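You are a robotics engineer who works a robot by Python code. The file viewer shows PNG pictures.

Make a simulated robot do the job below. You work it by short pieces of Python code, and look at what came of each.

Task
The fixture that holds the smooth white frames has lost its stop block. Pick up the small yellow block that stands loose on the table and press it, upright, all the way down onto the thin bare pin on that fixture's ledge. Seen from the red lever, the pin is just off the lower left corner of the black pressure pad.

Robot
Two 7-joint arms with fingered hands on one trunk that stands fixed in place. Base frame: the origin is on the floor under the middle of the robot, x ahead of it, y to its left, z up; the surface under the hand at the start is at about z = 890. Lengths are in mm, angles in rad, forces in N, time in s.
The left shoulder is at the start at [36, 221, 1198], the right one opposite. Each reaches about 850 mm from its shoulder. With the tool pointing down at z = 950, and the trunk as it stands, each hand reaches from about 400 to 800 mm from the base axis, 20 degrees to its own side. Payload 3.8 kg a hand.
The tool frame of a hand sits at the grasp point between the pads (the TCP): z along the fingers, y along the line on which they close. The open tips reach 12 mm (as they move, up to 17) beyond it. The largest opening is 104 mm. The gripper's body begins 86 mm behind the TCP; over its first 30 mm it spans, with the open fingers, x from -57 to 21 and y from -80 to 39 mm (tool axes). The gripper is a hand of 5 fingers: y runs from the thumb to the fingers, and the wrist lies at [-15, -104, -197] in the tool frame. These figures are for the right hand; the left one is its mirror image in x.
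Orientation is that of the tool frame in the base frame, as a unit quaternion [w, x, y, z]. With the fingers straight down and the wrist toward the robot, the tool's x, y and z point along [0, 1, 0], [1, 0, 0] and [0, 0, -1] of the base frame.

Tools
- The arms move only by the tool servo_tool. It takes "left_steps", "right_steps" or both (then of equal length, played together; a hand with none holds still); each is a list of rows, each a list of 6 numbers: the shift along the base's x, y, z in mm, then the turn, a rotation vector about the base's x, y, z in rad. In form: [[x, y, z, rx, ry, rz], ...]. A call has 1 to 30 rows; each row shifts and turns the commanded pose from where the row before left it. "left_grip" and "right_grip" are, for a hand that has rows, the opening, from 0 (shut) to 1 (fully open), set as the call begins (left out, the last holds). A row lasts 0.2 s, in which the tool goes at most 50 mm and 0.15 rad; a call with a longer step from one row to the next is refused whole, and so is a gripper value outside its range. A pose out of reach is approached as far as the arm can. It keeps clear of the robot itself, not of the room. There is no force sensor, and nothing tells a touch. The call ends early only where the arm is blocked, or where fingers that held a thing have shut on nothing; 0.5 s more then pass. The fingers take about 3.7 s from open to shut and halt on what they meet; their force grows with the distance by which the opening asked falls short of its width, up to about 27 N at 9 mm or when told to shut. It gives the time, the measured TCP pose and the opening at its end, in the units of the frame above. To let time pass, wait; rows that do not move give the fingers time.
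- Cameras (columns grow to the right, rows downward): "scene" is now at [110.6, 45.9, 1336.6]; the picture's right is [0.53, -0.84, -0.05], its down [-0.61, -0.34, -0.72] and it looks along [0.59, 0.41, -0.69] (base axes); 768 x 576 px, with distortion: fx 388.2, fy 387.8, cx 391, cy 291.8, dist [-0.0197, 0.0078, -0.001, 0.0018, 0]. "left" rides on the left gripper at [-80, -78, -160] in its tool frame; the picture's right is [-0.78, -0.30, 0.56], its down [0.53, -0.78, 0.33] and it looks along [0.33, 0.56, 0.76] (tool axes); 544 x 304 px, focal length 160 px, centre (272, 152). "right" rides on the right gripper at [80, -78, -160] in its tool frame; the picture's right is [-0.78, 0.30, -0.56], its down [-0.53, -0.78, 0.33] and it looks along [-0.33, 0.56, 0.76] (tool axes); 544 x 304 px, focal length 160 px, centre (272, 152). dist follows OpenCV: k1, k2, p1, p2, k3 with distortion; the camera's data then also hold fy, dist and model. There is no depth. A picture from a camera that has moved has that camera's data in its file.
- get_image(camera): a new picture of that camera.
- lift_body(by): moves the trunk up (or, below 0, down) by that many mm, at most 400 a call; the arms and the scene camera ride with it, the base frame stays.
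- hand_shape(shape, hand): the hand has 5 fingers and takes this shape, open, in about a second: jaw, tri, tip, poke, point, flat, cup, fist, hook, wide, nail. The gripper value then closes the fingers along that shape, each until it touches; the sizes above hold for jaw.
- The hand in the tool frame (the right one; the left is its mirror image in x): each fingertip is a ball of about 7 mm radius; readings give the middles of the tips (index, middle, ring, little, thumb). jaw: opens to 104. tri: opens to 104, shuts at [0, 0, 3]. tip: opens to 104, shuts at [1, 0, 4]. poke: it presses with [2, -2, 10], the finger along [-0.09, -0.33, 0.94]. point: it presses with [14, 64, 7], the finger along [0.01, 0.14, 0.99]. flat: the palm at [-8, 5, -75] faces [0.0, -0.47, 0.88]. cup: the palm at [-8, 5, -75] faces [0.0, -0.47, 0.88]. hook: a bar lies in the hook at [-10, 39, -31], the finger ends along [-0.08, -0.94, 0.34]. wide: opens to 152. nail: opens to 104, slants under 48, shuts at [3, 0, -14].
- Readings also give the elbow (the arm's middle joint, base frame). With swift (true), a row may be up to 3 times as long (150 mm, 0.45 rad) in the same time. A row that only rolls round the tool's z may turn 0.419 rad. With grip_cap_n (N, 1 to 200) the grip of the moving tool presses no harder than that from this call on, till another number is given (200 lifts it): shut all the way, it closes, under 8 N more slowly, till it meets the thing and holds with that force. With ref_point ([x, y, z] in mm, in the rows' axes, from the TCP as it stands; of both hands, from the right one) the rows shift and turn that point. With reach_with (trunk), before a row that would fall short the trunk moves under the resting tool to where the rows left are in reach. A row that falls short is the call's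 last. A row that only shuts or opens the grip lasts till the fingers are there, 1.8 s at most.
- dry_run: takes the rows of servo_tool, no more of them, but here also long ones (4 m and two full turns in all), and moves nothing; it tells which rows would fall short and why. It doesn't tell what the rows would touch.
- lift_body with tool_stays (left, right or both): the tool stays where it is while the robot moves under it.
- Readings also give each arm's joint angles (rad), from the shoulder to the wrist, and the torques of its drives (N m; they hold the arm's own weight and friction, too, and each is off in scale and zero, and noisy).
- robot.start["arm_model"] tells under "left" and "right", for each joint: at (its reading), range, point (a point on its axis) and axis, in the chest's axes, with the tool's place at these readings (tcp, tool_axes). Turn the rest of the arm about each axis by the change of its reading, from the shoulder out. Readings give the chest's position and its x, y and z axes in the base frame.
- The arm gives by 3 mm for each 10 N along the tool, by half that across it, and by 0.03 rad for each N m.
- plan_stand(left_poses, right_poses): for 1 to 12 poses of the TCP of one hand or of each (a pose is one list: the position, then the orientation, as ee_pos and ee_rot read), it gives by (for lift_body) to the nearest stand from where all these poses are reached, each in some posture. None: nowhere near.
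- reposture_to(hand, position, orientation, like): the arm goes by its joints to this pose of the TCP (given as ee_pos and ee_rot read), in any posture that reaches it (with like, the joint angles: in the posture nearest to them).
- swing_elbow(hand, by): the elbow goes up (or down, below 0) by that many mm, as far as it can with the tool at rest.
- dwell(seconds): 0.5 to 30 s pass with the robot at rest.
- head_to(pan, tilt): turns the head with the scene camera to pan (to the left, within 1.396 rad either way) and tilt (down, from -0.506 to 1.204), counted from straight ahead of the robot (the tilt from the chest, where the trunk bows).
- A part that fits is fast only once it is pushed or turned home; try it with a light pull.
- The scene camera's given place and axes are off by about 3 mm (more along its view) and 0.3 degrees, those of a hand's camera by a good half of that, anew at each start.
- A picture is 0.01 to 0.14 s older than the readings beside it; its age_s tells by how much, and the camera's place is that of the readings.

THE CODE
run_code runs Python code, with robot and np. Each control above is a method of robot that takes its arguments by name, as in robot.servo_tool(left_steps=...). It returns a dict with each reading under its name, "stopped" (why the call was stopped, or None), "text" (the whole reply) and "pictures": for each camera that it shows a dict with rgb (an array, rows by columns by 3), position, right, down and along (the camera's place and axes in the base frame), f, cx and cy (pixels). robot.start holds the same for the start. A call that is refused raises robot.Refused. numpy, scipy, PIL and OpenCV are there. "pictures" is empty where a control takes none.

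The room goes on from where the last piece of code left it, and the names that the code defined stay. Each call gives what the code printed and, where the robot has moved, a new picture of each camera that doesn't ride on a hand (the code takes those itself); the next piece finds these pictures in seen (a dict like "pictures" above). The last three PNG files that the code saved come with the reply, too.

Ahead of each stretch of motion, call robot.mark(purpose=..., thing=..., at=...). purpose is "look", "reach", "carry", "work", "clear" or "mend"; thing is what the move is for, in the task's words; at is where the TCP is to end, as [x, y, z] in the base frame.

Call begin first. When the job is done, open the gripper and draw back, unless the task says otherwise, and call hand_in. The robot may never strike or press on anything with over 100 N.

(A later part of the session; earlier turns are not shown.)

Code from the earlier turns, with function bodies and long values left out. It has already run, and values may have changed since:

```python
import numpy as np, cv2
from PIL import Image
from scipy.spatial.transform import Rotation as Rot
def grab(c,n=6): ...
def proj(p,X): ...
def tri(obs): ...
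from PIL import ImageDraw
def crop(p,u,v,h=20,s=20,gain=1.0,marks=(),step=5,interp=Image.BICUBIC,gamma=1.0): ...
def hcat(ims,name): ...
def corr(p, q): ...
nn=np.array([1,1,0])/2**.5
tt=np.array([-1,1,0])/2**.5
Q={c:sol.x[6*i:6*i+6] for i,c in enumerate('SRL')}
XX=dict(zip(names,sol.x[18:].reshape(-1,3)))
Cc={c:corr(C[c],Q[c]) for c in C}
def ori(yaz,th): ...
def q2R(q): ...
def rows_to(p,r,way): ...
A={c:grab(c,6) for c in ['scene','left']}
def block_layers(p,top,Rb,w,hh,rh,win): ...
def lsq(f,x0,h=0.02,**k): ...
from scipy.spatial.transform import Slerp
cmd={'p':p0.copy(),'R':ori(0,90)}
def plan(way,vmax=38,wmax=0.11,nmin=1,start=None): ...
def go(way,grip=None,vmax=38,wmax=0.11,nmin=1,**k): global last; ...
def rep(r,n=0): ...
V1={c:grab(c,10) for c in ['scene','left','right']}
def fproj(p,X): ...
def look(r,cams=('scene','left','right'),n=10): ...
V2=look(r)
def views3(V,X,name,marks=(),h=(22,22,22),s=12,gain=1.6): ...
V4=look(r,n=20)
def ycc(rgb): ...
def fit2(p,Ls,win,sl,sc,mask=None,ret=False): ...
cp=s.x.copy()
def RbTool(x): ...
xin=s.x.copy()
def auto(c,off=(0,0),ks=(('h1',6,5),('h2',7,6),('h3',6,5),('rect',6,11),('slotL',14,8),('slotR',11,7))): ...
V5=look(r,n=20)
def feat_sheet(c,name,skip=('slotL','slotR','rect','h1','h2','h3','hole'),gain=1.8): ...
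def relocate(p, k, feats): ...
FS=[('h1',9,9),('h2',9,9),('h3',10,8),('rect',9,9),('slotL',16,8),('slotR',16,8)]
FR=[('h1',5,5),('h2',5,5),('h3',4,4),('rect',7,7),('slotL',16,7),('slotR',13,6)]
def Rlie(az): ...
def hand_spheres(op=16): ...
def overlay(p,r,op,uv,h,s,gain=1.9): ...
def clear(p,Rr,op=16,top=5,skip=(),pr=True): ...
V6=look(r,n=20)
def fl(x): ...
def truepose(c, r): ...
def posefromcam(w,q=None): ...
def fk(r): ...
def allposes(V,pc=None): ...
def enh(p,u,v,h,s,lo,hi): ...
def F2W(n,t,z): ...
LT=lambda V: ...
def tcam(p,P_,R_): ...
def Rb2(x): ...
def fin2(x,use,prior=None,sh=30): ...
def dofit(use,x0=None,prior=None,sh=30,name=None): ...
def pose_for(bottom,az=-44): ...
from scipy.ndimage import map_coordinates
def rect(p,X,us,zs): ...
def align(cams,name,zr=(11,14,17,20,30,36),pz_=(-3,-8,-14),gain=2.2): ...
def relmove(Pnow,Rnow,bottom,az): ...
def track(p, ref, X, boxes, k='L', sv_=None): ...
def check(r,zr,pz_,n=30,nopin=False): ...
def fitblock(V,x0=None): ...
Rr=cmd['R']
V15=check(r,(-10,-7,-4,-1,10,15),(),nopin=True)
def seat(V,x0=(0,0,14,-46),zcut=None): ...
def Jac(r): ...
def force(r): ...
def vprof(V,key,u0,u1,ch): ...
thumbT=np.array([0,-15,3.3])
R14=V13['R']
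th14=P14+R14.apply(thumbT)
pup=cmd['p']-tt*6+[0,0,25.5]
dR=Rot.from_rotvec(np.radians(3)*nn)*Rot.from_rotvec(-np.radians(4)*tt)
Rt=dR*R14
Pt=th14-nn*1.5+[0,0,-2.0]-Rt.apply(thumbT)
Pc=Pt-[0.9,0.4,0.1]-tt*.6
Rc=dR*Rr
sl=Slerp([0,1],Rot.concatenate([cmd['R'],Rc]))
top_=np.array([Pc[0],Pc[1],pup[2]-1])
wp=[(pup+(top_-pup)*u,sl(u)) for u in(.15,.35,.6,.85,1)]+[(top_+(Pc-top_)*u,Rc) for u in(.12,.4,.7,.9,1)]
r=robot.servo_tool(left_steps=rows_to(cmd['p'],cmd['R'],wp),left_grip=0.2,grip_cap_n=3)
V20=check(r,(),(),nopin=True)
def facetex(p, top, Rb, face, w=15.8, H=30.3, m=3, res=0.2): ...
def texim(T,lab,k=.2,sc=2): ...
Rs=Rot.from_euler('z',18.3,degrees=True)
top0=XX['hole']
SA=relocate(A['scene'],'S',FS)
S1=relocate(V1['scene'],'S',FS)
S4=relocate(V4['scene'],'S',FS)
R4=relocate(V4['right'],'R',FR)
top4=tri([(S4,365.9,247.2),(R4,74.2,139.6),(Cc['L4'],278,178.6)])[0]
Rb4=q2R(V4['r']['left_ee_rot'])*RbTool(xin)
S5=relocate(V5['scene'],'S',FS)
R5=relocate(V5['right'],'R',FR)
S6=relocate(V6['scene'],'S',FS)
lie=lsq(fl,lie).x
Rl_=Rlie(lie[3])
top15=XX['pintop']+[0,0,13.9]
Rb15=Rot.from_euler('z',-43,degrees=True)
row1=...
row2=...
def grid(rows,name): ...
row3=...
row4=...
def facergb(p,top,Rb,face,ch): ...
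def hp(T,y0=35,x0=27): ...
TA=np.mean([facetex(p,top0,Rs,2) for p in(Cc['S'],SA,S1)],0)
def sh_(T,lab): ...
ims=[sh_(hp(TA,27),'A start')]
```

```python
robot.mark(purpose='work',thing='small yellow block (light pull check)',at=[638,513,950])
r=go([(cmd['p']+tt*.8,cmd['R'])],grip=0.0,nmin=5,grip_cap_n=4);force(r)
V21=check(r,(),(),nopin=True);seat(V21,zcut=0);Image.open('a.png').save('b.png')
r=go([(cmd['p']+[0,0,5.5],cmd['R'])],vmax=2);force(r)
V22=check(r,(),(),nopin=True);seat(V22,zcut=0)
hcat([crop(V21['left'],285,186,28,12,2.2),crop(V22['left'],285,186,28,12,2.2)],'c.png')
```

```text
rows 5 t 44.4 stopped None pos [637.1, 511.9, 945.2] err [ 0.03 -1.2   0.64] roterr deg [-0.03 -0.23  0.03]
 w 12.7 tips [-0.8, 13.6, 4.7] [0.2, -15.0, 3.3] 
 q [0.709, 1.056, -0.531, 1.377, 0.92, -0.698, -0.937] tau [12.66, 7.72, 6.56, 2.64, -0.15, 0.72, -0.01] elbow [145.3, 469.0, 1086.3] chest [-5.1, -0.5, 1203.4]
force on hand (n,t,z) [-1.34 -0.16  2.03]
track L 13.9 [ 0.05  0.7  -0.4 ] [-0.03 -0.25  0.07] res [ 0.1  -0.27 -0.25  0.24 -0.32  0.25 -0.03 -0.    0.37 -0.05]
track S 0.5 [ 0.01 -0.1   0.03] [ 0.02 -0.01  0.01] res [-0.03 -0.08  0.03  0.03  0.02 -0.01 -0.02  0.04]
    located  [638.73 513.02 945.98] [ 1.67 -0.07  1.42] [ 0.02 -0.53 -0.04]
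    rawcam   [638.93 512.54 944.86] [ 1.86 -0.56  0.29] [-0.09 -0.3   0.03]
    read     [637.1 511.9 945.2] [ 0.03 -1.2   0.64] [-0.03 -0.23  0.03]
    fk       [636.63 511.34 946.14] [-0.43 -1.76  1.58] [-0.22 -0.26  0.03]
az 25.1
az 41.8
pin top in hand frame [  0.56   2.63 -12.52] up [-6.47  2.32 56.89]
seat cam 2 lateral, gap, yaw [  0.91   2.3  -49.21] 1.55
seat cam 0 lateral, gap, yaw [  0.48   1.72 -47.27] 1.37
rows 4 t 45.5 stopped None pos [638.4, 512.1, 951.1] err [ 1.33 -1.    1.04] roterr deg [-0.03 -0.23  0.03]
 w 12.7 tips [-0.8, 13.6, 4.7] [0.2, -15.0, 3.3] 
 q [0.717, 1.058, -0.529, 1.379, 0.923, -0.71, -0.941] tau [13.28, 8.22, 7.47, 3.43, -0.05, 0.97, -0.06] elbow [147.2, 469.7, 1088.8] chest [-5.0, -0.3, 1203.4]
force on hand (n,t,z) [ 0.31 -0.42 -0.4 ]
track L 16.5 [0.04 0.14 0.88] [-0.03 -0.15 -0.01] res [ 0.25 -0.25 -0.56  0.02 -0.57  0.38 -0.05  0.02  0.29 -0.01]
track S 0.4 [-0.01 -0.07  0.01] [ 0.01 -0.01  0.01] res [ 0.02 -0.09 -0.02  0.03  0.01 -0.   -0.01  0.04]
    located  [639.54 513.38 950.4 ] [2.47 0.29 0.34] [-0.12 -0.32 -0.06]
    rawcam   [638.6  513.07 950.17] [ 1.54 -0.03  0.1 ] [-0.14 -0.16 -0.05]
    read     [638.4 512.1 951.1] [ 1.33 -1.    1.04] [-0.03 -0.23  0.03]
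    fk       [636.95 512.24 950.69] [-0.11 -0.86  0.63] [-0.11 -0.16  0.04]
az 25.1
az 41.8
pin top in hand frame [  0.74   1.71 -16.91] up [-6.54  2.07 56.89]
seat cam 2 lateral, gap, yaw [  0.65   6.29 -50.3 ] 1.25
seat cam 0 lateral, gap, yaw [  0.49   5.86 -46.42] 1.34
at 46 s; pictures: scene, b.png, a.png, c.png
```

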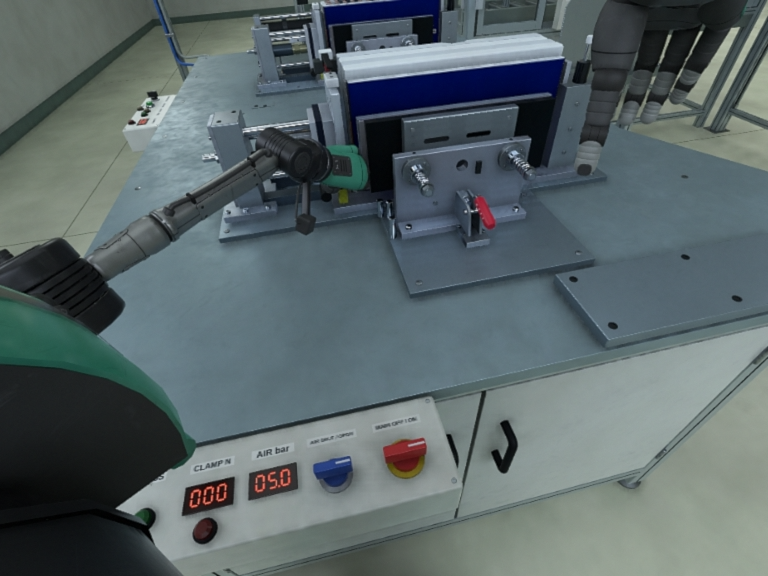

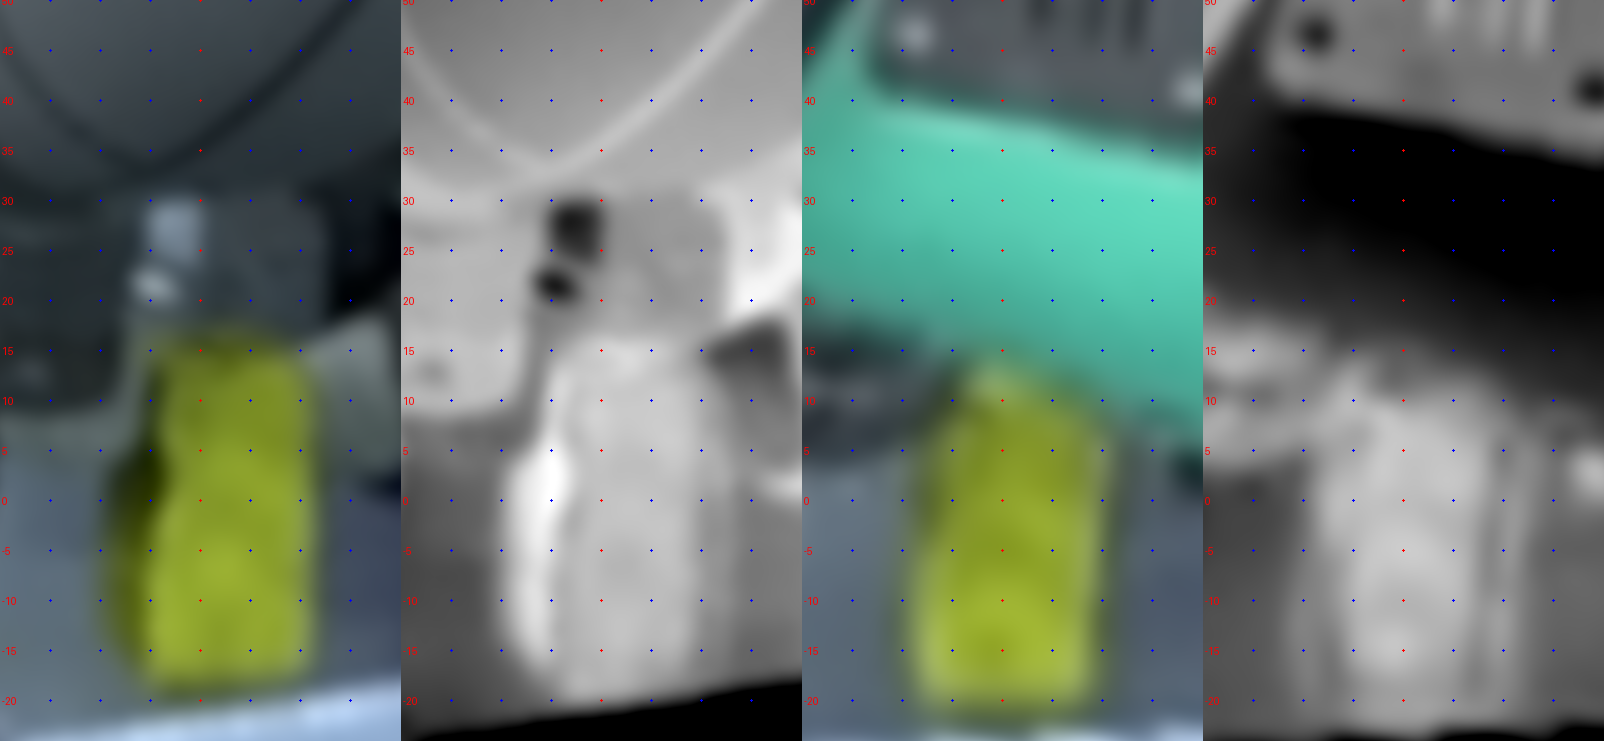

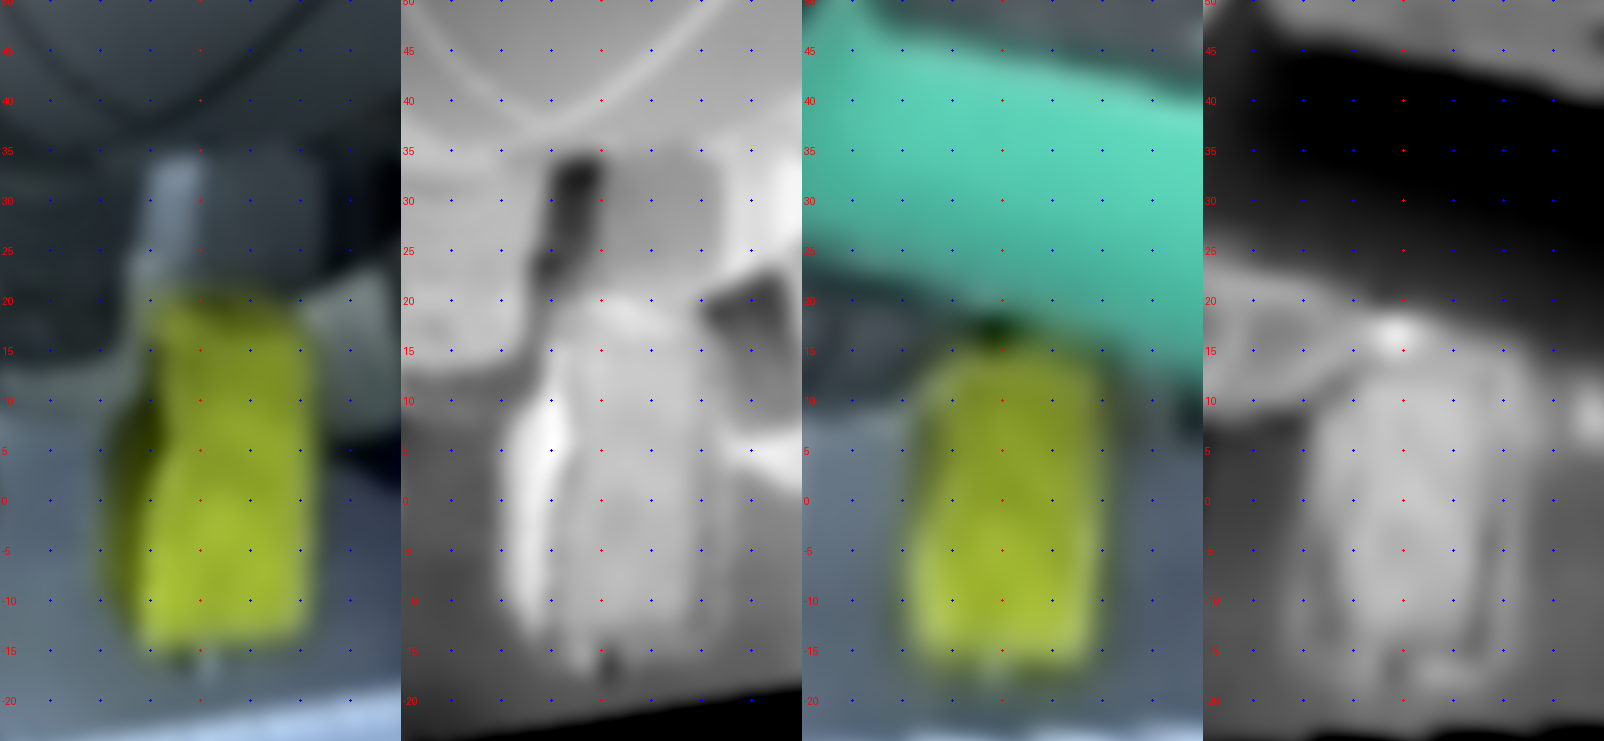

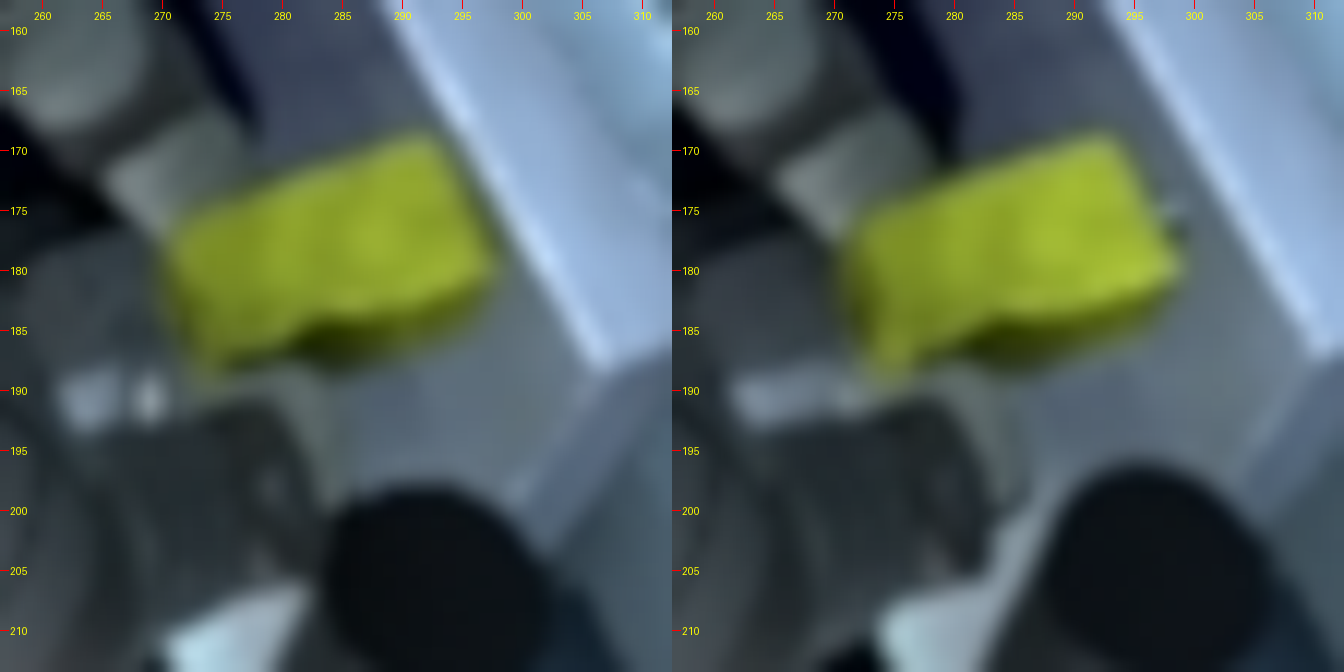

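```python
robot.mark(purpose='look',thing='top of the small yellow block',at=[620,500,1070])
P_=cmd['p'].copy();Rr2=cmd['R'];PULL=(P_.copy(),Rr2)
pts_=[P_+[0,0,z]-nn*b+tt*l for z,b,l in[(.3,0,0),(.8,0,0),(2,0,0),(7,0,0),(17,2,0),(35,7,1),(60,14,3),(85,20,5),(107,24,6),(120,25,6)]]
print([clear(p+[1.5,0,0],Rr2,21,1)[0] for p in pts_])
r=robot.servo_tool(left_steps=rows_to(P_,Rr2,[(p,Rr2) for p in pts_]),left_grip=0.2);cmd['p']=pts_[-1];last=r;rep(r,10)
V23=look(r,n=60);V23['scene']=grab('scene',12)
views3(V23,XX['pintop'],'a.png',h=(18,18,22),s=13,gain=1.9)
Image.fromarray(V23['left']['rgb'].astype(np.uint8)).resize((1632,912),Image.BICUBIC).save('l.png')
```

```text
[(1.2, 'stud', 'thumb'), (1.5, 'stud', 'thumb'), (2.2, 'stud', 'thumb'), (5.5, 'whitebar', 'index'), (7.5, 'whitebar', 'index'), (11.1, 'pad', 'middle'), (16.5, 'pad', 'middle'), (21.5, 'pad', 'ring'), (25.5, 'pad', 'middle'), (28.6, 'pad', 'index')]
rows 10 t 48.6 stopped None pos [614.8, 500.7, 1071.2] err [-0.35  1.04  1.14] roterr deg [-0.03 -0.23  0.03]
 w 22.7 tips [0.1, 16.8, 4.4] [-0.2, -17.4, 2.6] 
 q [0.833, 1.178, -0.452, 1.574, 1.0, -0.97, -0.888] tau [11.58, 7.89, 7.61, 2.87, -0.1, 1.07, 0.0] elbow [140.8, 486.8, 1124.7] chest [-5.0, -0.4, 1203.4]
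at 49 s; pictures: scene, a.png, l.png
```

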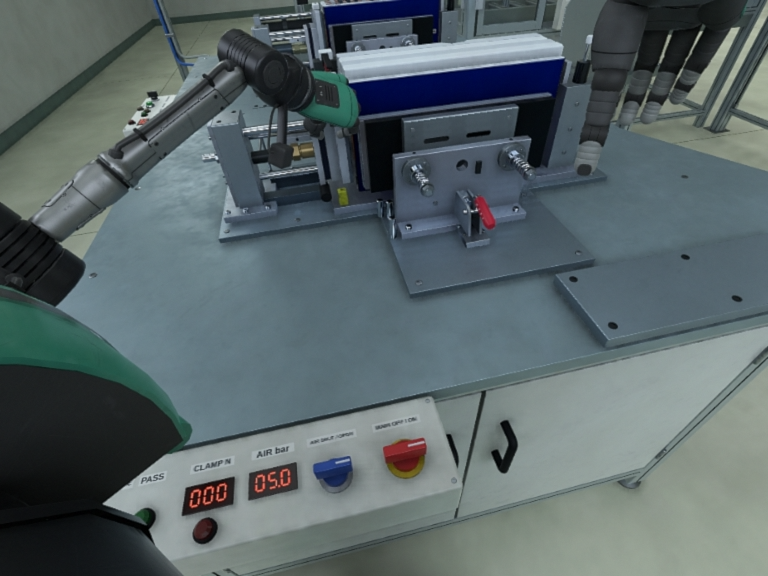

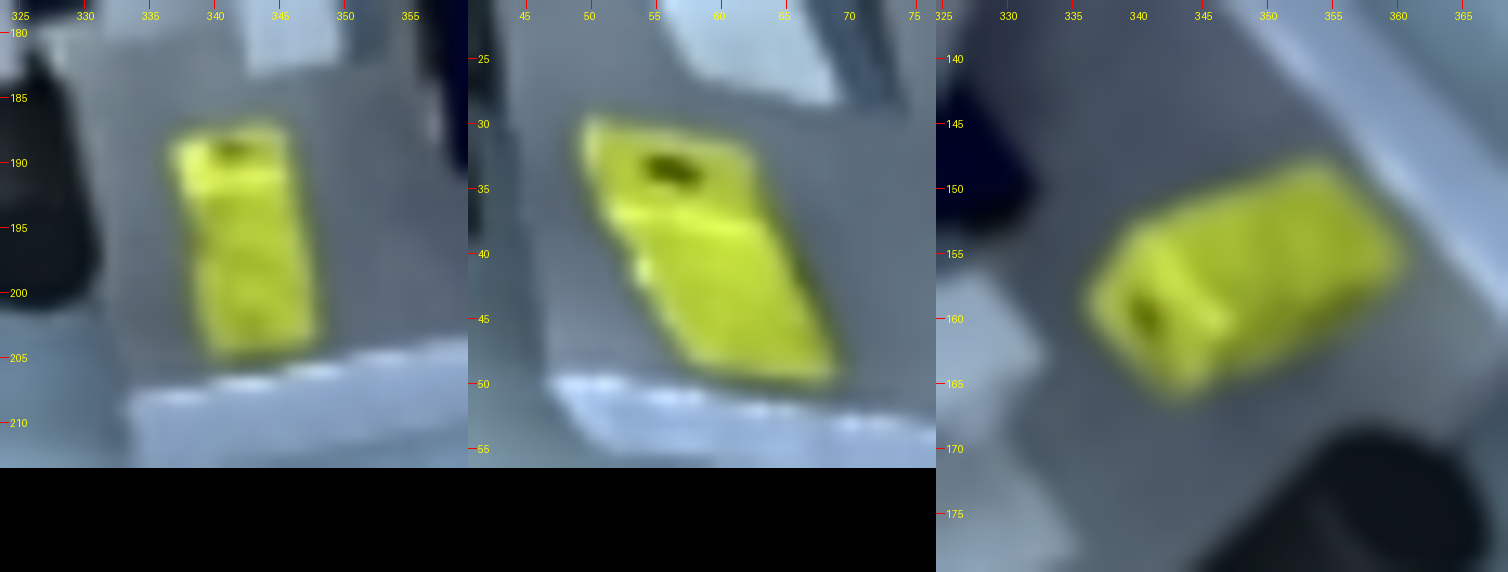

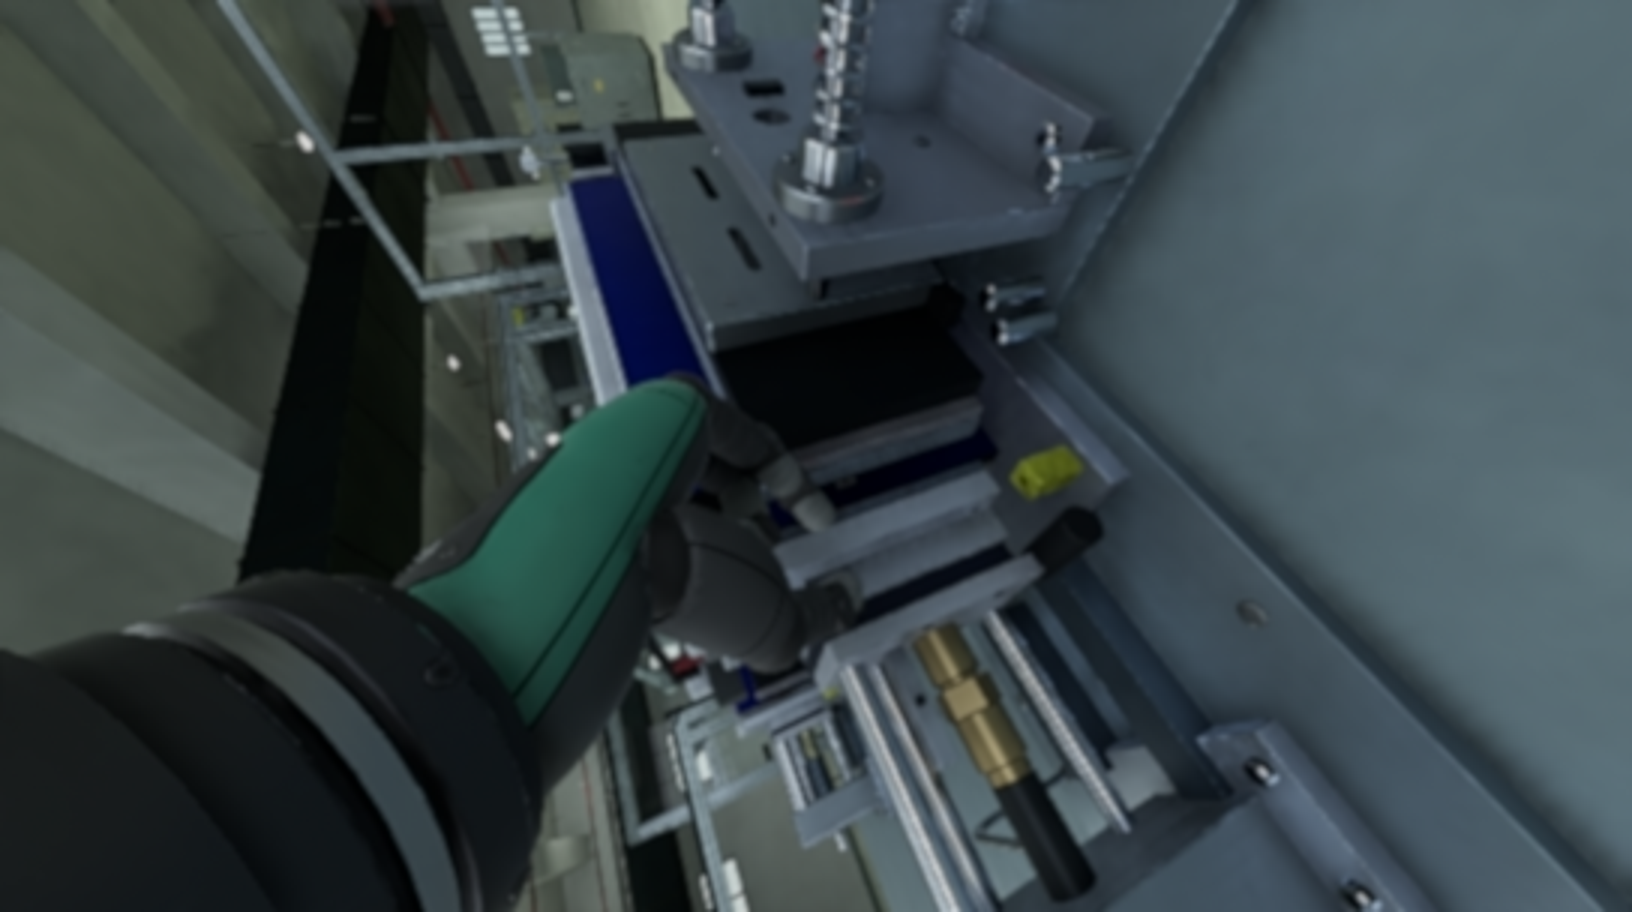

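```python
cams23=[(corr(V23['scene'],Q['S']),(332,183,20,23),0),(corr(V23['right'],Q['R']),(46,28,27,22),1),(corr(V23['left'],Q['L']),(333,145,30,25),2)]
fits=[]
for p,w,i in cams23:
    def f_(x):
        q=dict(p);q['cx']+=x[0];q['cy']+=x[1]
        return fit2(q,block_layers(q,top15,Rot.from_euler('z',x[2],degrees=True),(15.8,15.8),30.3,x[3],w),w,cp[7+2*i],cp[8+2*i])
    s=lsq(f_,[0,0,-45,2.6]);print(i,s.x);q=dict(p);q['cx']+=s.x[0];q['cy']+=s.x[1];fits.append(q)
Rb23=Rot.from_euler('z',-46,degrees=True)
row3=[texim(facetex(p,t_,R_,'top'),l,k=.25,sc=3) for p,t_,R_,l in[(Cc['S'],top0,Rs,'S0'),(Cc['R'],top0,Rs,'R0'),(Cc['L1'],top0,Rs,'L1'),(Cc['L2'],top0,Rs,'L2')]]
row4=[texim(facetex(p,top15,Rb23,'top'),l,k=.25,sc=3) for p,l in zip(fits,['S23','R23','L23'])]
row5=[texim(facetex(p,t_,R_,'top'),l,k=.9,sc=3) for p,t_,R_,l in[(Cc['S'],top0,Rs,'S0'),(Cc['R'],top0,Rs,'R0'),(fits[1],top15,Rb23,'R23'),(fits[2],top15,Rb23,'L23')]]
grid([row3,row4,row5],'b.png')
hcat([enh(V23['right'],58,39,14,20,60,140),enh(V23['left'],348,157,14,20,50,125),enh(V23['scene'],342,196,14,20,60,145)],'a.png')
```

```text
0 [ -0.16  -0.06 -42.16   3.55]
1 [  0.13   0.53 -41.69   2.84]
2 [  0.99  -0.11 -39.24   4.03]
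at 49 s; pictures: b.png, a.png
```

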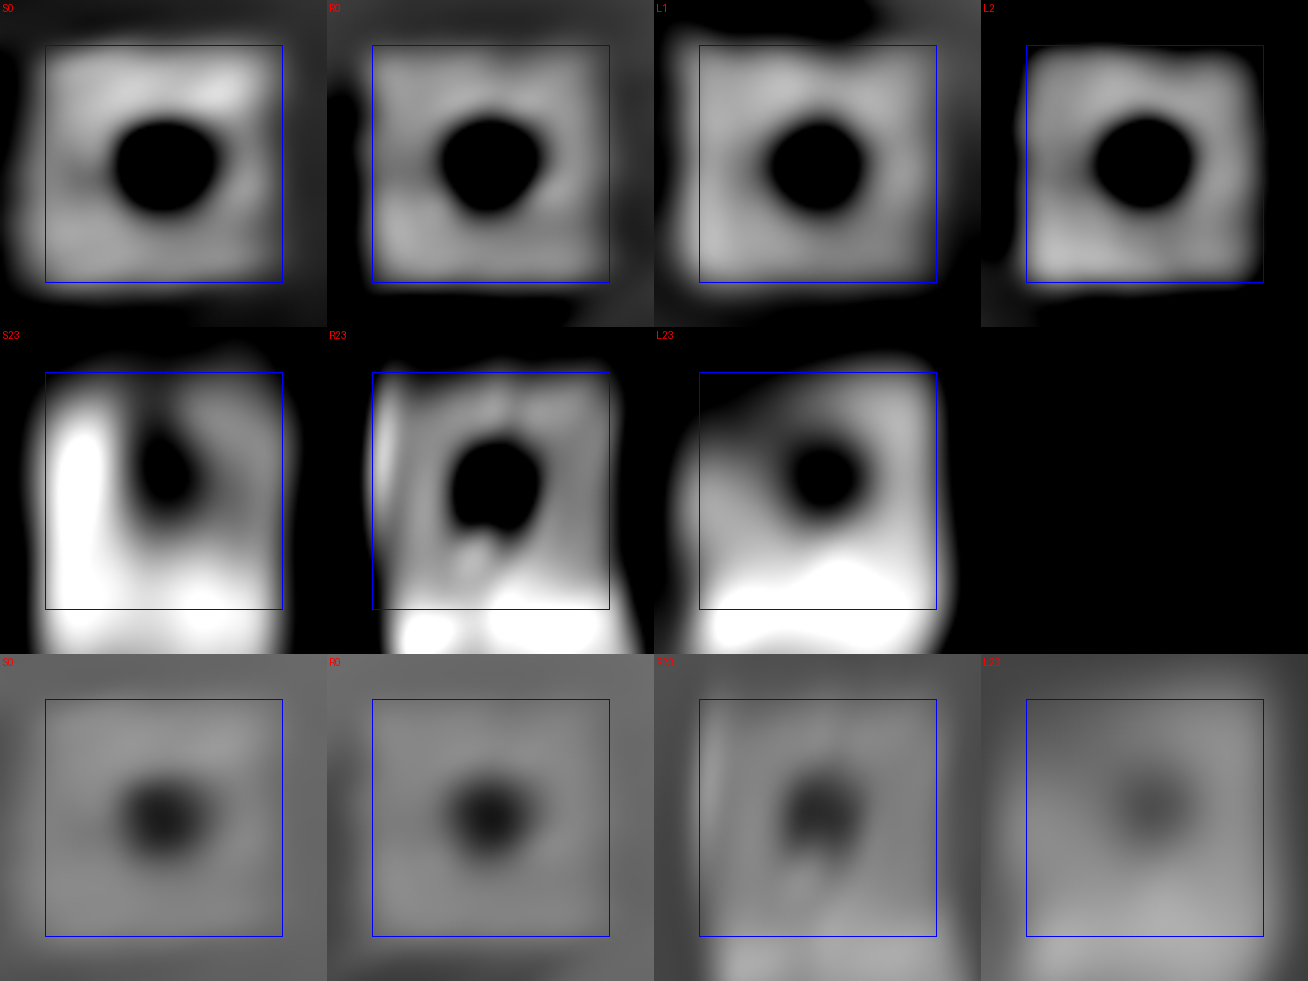

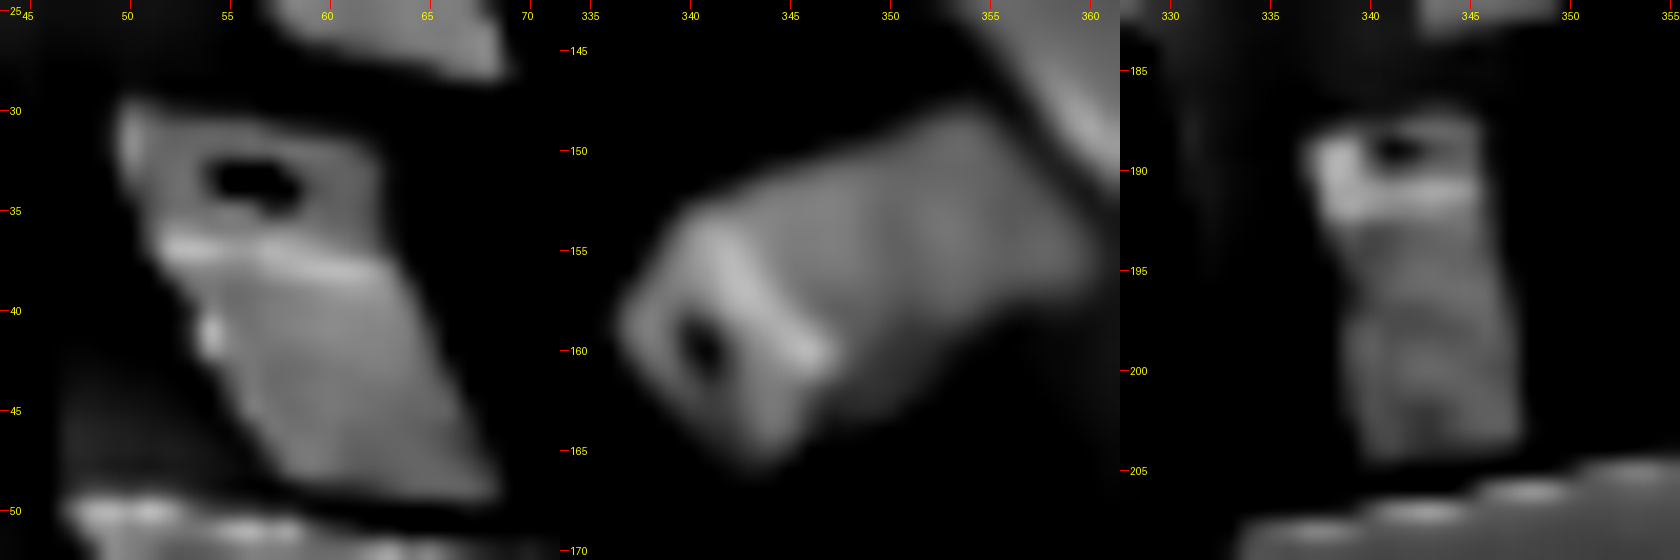

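```python
_hs=hand_spheres
def hand_spheres(op=16):
    d=(op-16)/2;return np.vstack([_hs(op),[0,-22-d,8.3,1.0,1]])
for az,th,roll,dn in[(-47,139,6.5,-1.5),(-38,143,0,-1.5),(-33,144,0,-1.5),(-30,145,-2,-1.5),(-27,146,-3,-1),(-24,146,-4,-1)]:
    R_=ori(az,th);hh=np.array([np.cos(np.radians(az+90)),np.sin(np.radians(az+90)),0]);R_=Rot.from_rotvec(np.radians(roll)*hh)*R_
    for zz in(26.5,24):
        P_=XX['pinbase']+hh*dn+[0,0,zz]-R_.apply([0,-.6,3.7]);print(az,th,roll,zz,clear(P_,R_,21,4))
spot=np.array([480,400,890.9]);AZ=-5
def tpose(th,z,h=0,az=AZ):
    R_=ori(az,th);a=np.radians(az);return spot+[0,0,z]+h*np.array([np.sin(a),-np.cos(a),0])-R_.apply([0,-.6,3.7]),R_
R_=ori(-32,144);Pg=XX['pinbase']+[0,0,27]
way=[(Pg,R_),(Pg+[0,0,25],R_),(Pg-nn*50+[0,0,25],R_),tpose(144,40),tpose(144,25),tpose(95,40),tpose(46,22),tpose(46,35),tpose(90,35),tpose(136,25),tpose(136,9),tpose(90,12),tpose(48,9),tpose(48,30),(F2W(700,-80,965),ori(-42,137))]
print(robot.dry_run(left_steps=rows_to(cmd['p'],cmd['R'],way))['text'])
for w in way[3:]:print(clear(*w,24,4))
print(proj(Cc['R'],spot+[0,0,30]))
```

```text
-47 139 6.5 26.5 [(-1.9, 'stud', 'thumb'), (9.4, 'padback', 'ring'), (9.9, 'pad', 'middle'), (10.9, 'padback', 'little')]
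-47 139 6.5 24 [(-2.7, 'stud', 'thumb'), (9.4, 'padback', 'ring'), (9.9, 'pad', 'middle'), (10.9, 'padback', 'little')]
-38 143 0 26.5 [(-2.7, 'stud', 'thumb'), (7.8, 'whitebar', 'index'), (8.3, 'pad', 'index'), (9.4, 'pad', 'middle')]
-38 143 0 24 [(-2.9, 'stud', 'thumb'), (8.3, 'pad', 'index'), (9.3, 'whitebar', 'index'), (9.4, 'pad', 'middle')]
-33 144 0 26.5 [(-1.7, 'stud', 'thumb'), (4.9, 'pad', 'index'), (6.5, 'whitebar', 'index'), (6.9, 'padback', 'middle')]
-33 144 0 24 [(-1.7, 'stud', 'thumb'), (4.9, 'pad', 'index'), (6.9, 'padback', 'middle'), (7.1, 'padback', 'index')]
-30 145 -2 26.5 [(-0.7, 'stud', 'thumb'), (3.8, 'pad', 'index'), (5.4, 'whitebar', 'index'), (5.9, 'padback', 'middle')]
-30 145 -2 24 [(-1.2, 'stud', 'thumb'), (3.8, 'pad', 'index'), (5.9, 'padback', 'middle'), (6.0, 'padback', 'index')]
-27 146 -3 26.5 [(-0.5, 'stud', 'thumb'), (2.6, 'pad', 'index'), (4.2, 'padback', 'middle'), (4.2, 'whitebar', 'index')]
-27 146 -3 24 [(-0.9, 'stud', 'thumb'), (2.6, 'pad', 'index'), (4.2, 'padback', 'middle'), (4.3, 'padback', 'index')]
-24 146 -4 26.5 [(0.1, 'stud', 'thumb'), (1.9, 'pad', 'index'), (2.6, 'padback', 'middle'), (2.9, 'padback', 'index')]
-24 146 -4 24 [(-0.2, 'stud', 'thumb'), (1.9, 'pad', 'index'), (2.6, 'padback', 'middle'), (2.9, 'padback', 'index')]
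every row is in reach
left fingertips at the last pose, as now bent (base frame): [[567.0, 429.0, 963.0], [530.0, 419.0, 1005.0], [531.0, 426.0, 1021.0], [532.0, 428.0, 1034.0], [540.0, 452.0, 964.0]]
[(32.6, 'table', 'thumb'), (32.7, 'table', 'index'), (52.5, 'table', 'camera'), (59.8, 'table', 'middle')]
[(17.6, 'table', 'thumb'), (17.7, 'table', 'index'), (37.5, 'table', 'camera'), (44.8, 'table', 'middle')]
[(32.7, 'table', 'index'), (32.8, 'table', 'thumb'), (66.3, 'table', 'middle'), (72.8, 'table', 'ring')]
[(14.7, 'table', 'index'), (14.7, 'table', 'thumb'), (20.7, 'table', 'little'), (22.7, 'table', 'ring')]
[(27.7, 'table', 'index'), (27.7, 'table', 'thumb'), (33.7, 'table', 'little'), (35.7, 'table', 'ring')]
[(27.7, 'table', 'index'), (27.8, 'table', 'thumb'), (60.6, 'table', 'middle'), (65.6, 'table', 'ring')]
[(17.7, 'table', 'index'), (17.7, 'table', 'thumb'), (47.5, 'table', 'middle'), (57.1, 'baseplate', 'index')]
[(1.7, 'table', 'index'), (1.7, 'table', 'thumb'), (31.5, 'table', 'middle'), (45.6, 'table', 'palmI')]
[(4.7, 'table', 'index'), (4.8, 'table', 'thumb'), (37.6, 'table', 'middle'), (42.6, 'table', 'ring')]
[(1.7, 'table', 'index'), (1.7, 'table', 'thumb'), (9.9, 'table', 'little'), (11.3, 'table', 'ring')]
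[(22.7, 'table', 'index'), (22.7, 'table', 'thumb'), (30.9, 'table', 'little'), (32.3, 'table', 'ring')]
[(50.0, 'post3', 'index'), (59.8, 'vplate', 'middle'), (60.9, 'post3', 'middle'), (61.0, 'vplate', 'index')]
[ 49.62 127.97]
at 49 s; pictures: scene
```

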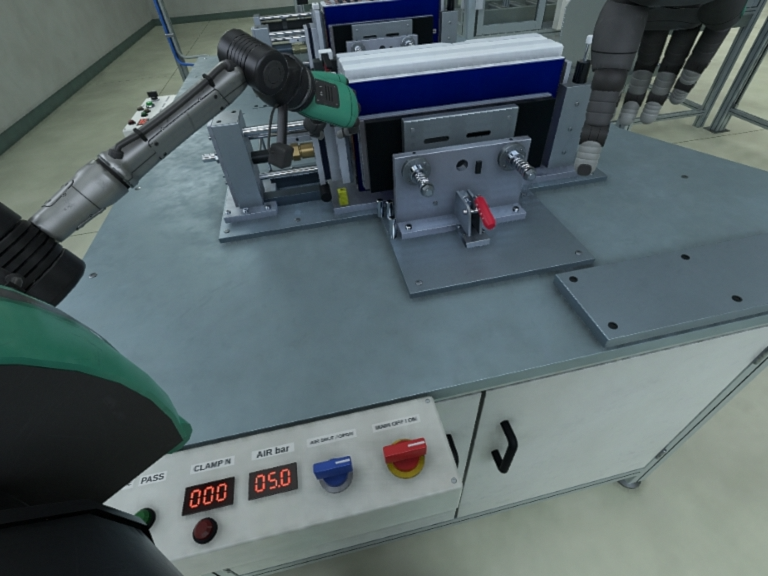

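```python
dR=Rot.from_rotvec([0,0,np.radians(4)])*Rot.from_rotvec(-np.radians(1.5)*nn)*Rot.from_rotvec(-np.radians(2.5)*tt)
Rg2=dR*PULL[1];Pg=PULL[0]+[0,0,-6.4]-tt*.2-nn*.3
print(clear(Pg+[1.3,0,.3],Rg2,21,4))
robot.mark(purpose='mend',thing='small yellow block',at=[638,513,944])
r=go([(Pg+[0,0,22]-nn*2,Rg2),(Pg,Rg2)],vmax=15);force(r)
r=robot.servo_tool(left_steps=[[0]*6],left_grip=0.0,grip_cap_n=5);rep(r,1);last=r;force(r)
V24=check(r,(),(),nopin=True);seat(V24,zcut=0)
hcat([crop(V21['left'],285,186,28,12,2.2),crop(V24['left'],285,186,28,12,2.2)],'c.png')
```

```text
[(-3.0, 'stud', 'thumb'), (7.2, 'padback', 'ring'), (7.5, 'pad', 'index'), (7.6, 'pad', 'middle')]
rows 11 t 51.3 stopped None pos [638.4, 511.9, 945.3] err [ 1.4  -0.84  1.64] roterr deg [ 0.15  0.02 -0.11]
 w 21.9 tips [0.1, 16.8, 4.4] [2.2, -17.5, 2.3] 
 q [0.672, 1.042, -0.515, 1.415, 0.738, -0.684, -0.763] tau [10.74, 8.38, 5.98, 2.49, -0.14, 0.35, 0.15] elbow [146.5, 467.3, 1080.6] chest [-4.4, -1.1, 1202.5]
force on hand (n,t,z) [ 0.08 -1.78  2.87]
rows 1 t 52.5 stopped None pos [638.9, 511.9, 943.4] err [ 1.9  -0.84 -0.26] roterr deg [-0.02  0.05 -0.03]
 w 13.2 tips [-0.8, 13.4, 4.4] [0.2, -15.4, 2.6] 
 q [0.672, 1.042, -0.515, 1.414, 0.74, -0.682, -0.763] tau [13.1, 8.25, 7.12, 3.19, -0.15, 0.82, -0.08] elbow [146.5, 467.3, 1080.6] chest [-4.2, -0.4, 1202.0]
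force on hand (n,t,z) [-0.25 -0.73  0.29]
track L 34.2 [ 0.88  1.31 -0.2 ] [ 0.   -0.52  0.01] res [ 1.02 -0.75 -0.67  0.09 -0.44  0.35 -0.06 -0.09  0.37  0.03]
track S 1.9 [-0.02 -0.13  0.16] [ 0.02 -0.01  0.02] res [-0.13 -0.06  0.22  0.01  0.01 -0.01 -0.02  0.04]
    located  [638.68 513.91 944.45] [1.69 1.17 0.79] [ 0.13 -0.39 -0.11]
    rawcam   [638.84 512.94 943.22] [ 1.84  0.19 -0.45] [0.01 0.09 0.05]
    read     [638.9 511.9 943.4] [ 1.9  -0.84 -0.26] [-0.02  0.05 -0.03]
    fk       [638.01 512.17 944.03] [ 1.02 -0.57  0.37] [ 0.08  0.02 -0.05]
az 28.7
az 41.8
pin top in hand frame [  0.95   1.63 -10.99] up [-5.05  4.73 56.88]
seat cam 2 lateral, gap, yaw [  0.3    2.73 -48.55] 1.56
seat cam 0 lateral, gap, yaw [  0.5    1.86 -46.74] 1.59
at 52 s; pictures: scene, a.png, c.png
```

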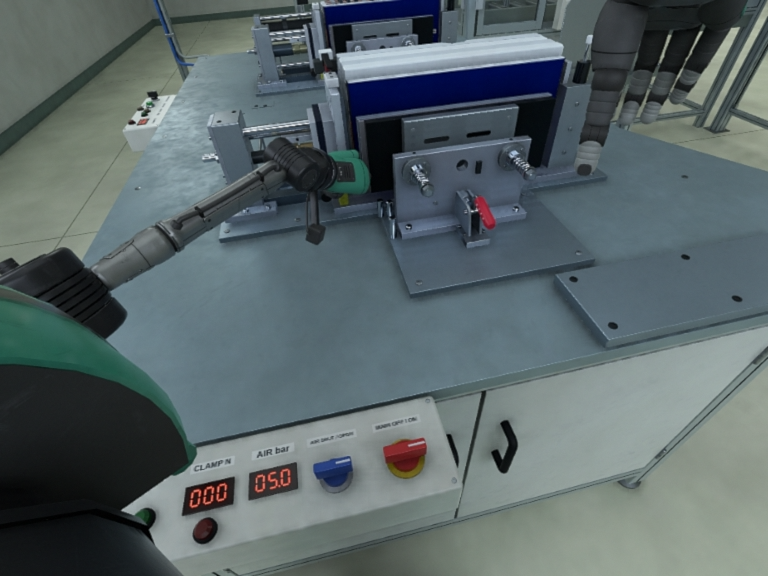

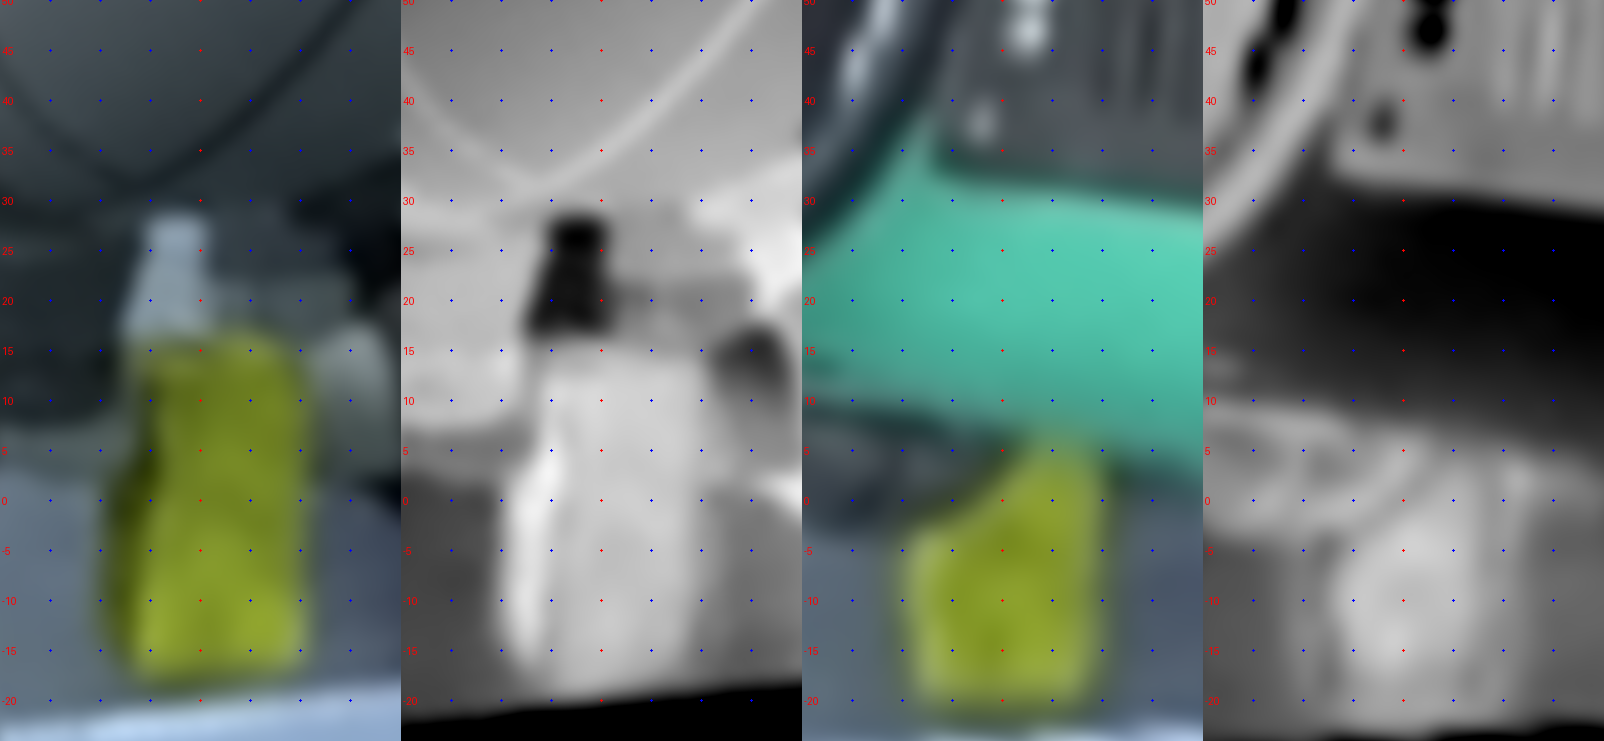

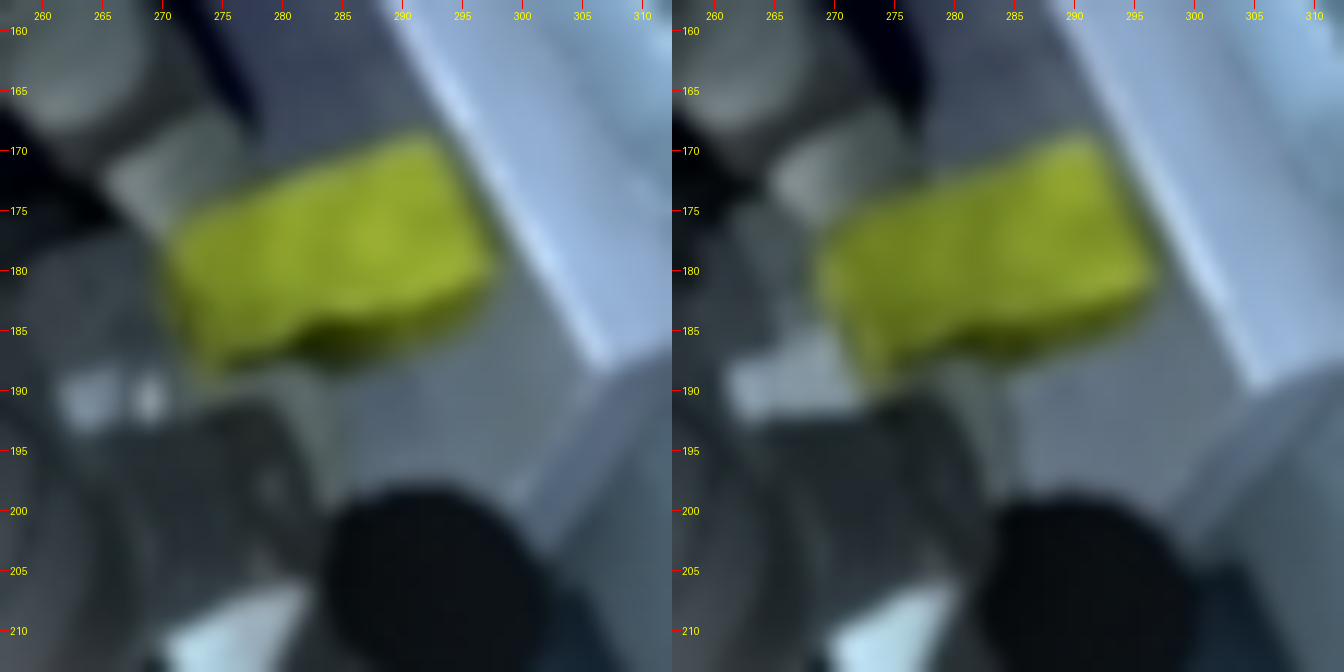

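```python
print(XX['ts1'],XX['ts2'],XX['hole'],XX['scrL'])
P24=np.array([638.6,512.8,943.7]);botT=Rg2.inv().apply(XX['pinbase']-P24)
Rset=Rot.from_euler('z',38,degrees=True)*Rg2;Pset=spot-Rset.apply(botT)
robot.mark(purpose='mend',thing='small yellow block',at=[float(v) for v in Pset.round()])
r=go([(cmd['p']+[0,0,25],Rg2)],vmax=7);force(r)
V25=look(r,cams=('left',),n=6)
hcat([crop(V24['left'],285,186,28,12,2.2),crop(V25['left'],285,186,28,12,2.2)],'c.png')
if r['stopped'] is None and r['left_grip_width']>10:
    sl=Slerp([0,1],Rot.concatenate([Rg2,Rset]))
    way=[(cmd['p']-nn*45,sl(.12)),(Pset+[0,0,7],Rset)]
    p_,R_=cmd['p'].copy(),cmd['R'];worst=[]
    for row in plan(way,18,.07):
        p_=p_+row[:3];R_=Rot.from_rotvec(row[3:])*R_;worst.append(clear(p_,R_,16,1)[0])
    print(worst)
    if min(worst)[0]>5:
        r=go(way,vmax=18,wmax=.07)
        V26=look(r,n=12);allposes(V26)
        views3(V26,spot+[0,0,22],'a.png',h=(20,20,22),s=13,gain=1.9)
```

```text
[255.06 806.42 891.22] [1122.23  -62.77  891.22] [473.44 302.54 921.49] [520.36 272.99 903.08]
rows 5 t 53.9 stopped None pos [637.0, 512.8, 968.8] err [0.   0.06 0.14] roterr deg [-0.02  0.05 -0.03]
 w 11.2 tips [-1.8, 14.0, 3.8] [0.2, -15.4, 2.6] 
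 q [0.7, 1.066, -0.503, 1.449, 0.768, -0.735, -0.77] tau [12.81, 8.52, 7.37, 3.56, -0.22, 0.98, -0.06] elbow [144.7, 472.6, 1089.6] chest [-4.2, -0.5, 1202.0]
force on hand (n,t,z) [-0.31 -0.55 -0.18]
[(10.4, 'pad', 'middle'), (15.3, 'pad', 'middle'), (22.5, 'pad', 'ring'), (29.4, 'vplate', 'palmI'), (31.1, 'vplate', 'middle'), (33.2, 'vplate', 'middle'), (38.6, 'vplate', 'middle'), (38.8, 'post3', 'index'), (39.6, 'post3', 'index'), (44.1, 'post3', 'index'), (41.7, 'table', 'index'), (36.3, 'table', 'index'), (31.4, 'table', 'index'), (27.2, 'table', 'index'), (23.1, 'table', 'index')]
rows 15 t 57.3 stopped None pos [480.1, 396.1, 925.9] err [-0.51 -0.43  0.97] roterr deg [-0.02 -0.1   0.05]
 w 9.4 tips [-1.1, 13.8, 4.9] [0.1, -14.0, 2.8] 
 q [0.433, 0.927, -0.553, 2.046, -0.028, -1.639, 0.206] tau [9.68, 6.27, 6.53, 4.16, -0.9, 0.37, -0.01] elbow [119.8, 445.5, 1031.1] chest [-4.2, -0.5, 1201.9]
    rawcam   [480.89 395.92 925.53] [ 0.28 -0.62  0.6 ] [-0.04 -0.04  0.06]
    read     [480.1 396.1 925.9] [-0.51 -0.43  0.97] [-0.02 -0.1   0.05]
    fk       [479.7  395.29 926.38] [-0.91 -1.25  1.45] [ 0.05 -0.12  0.06]
at 57 s; pictures: scene, c.png, a.png
```

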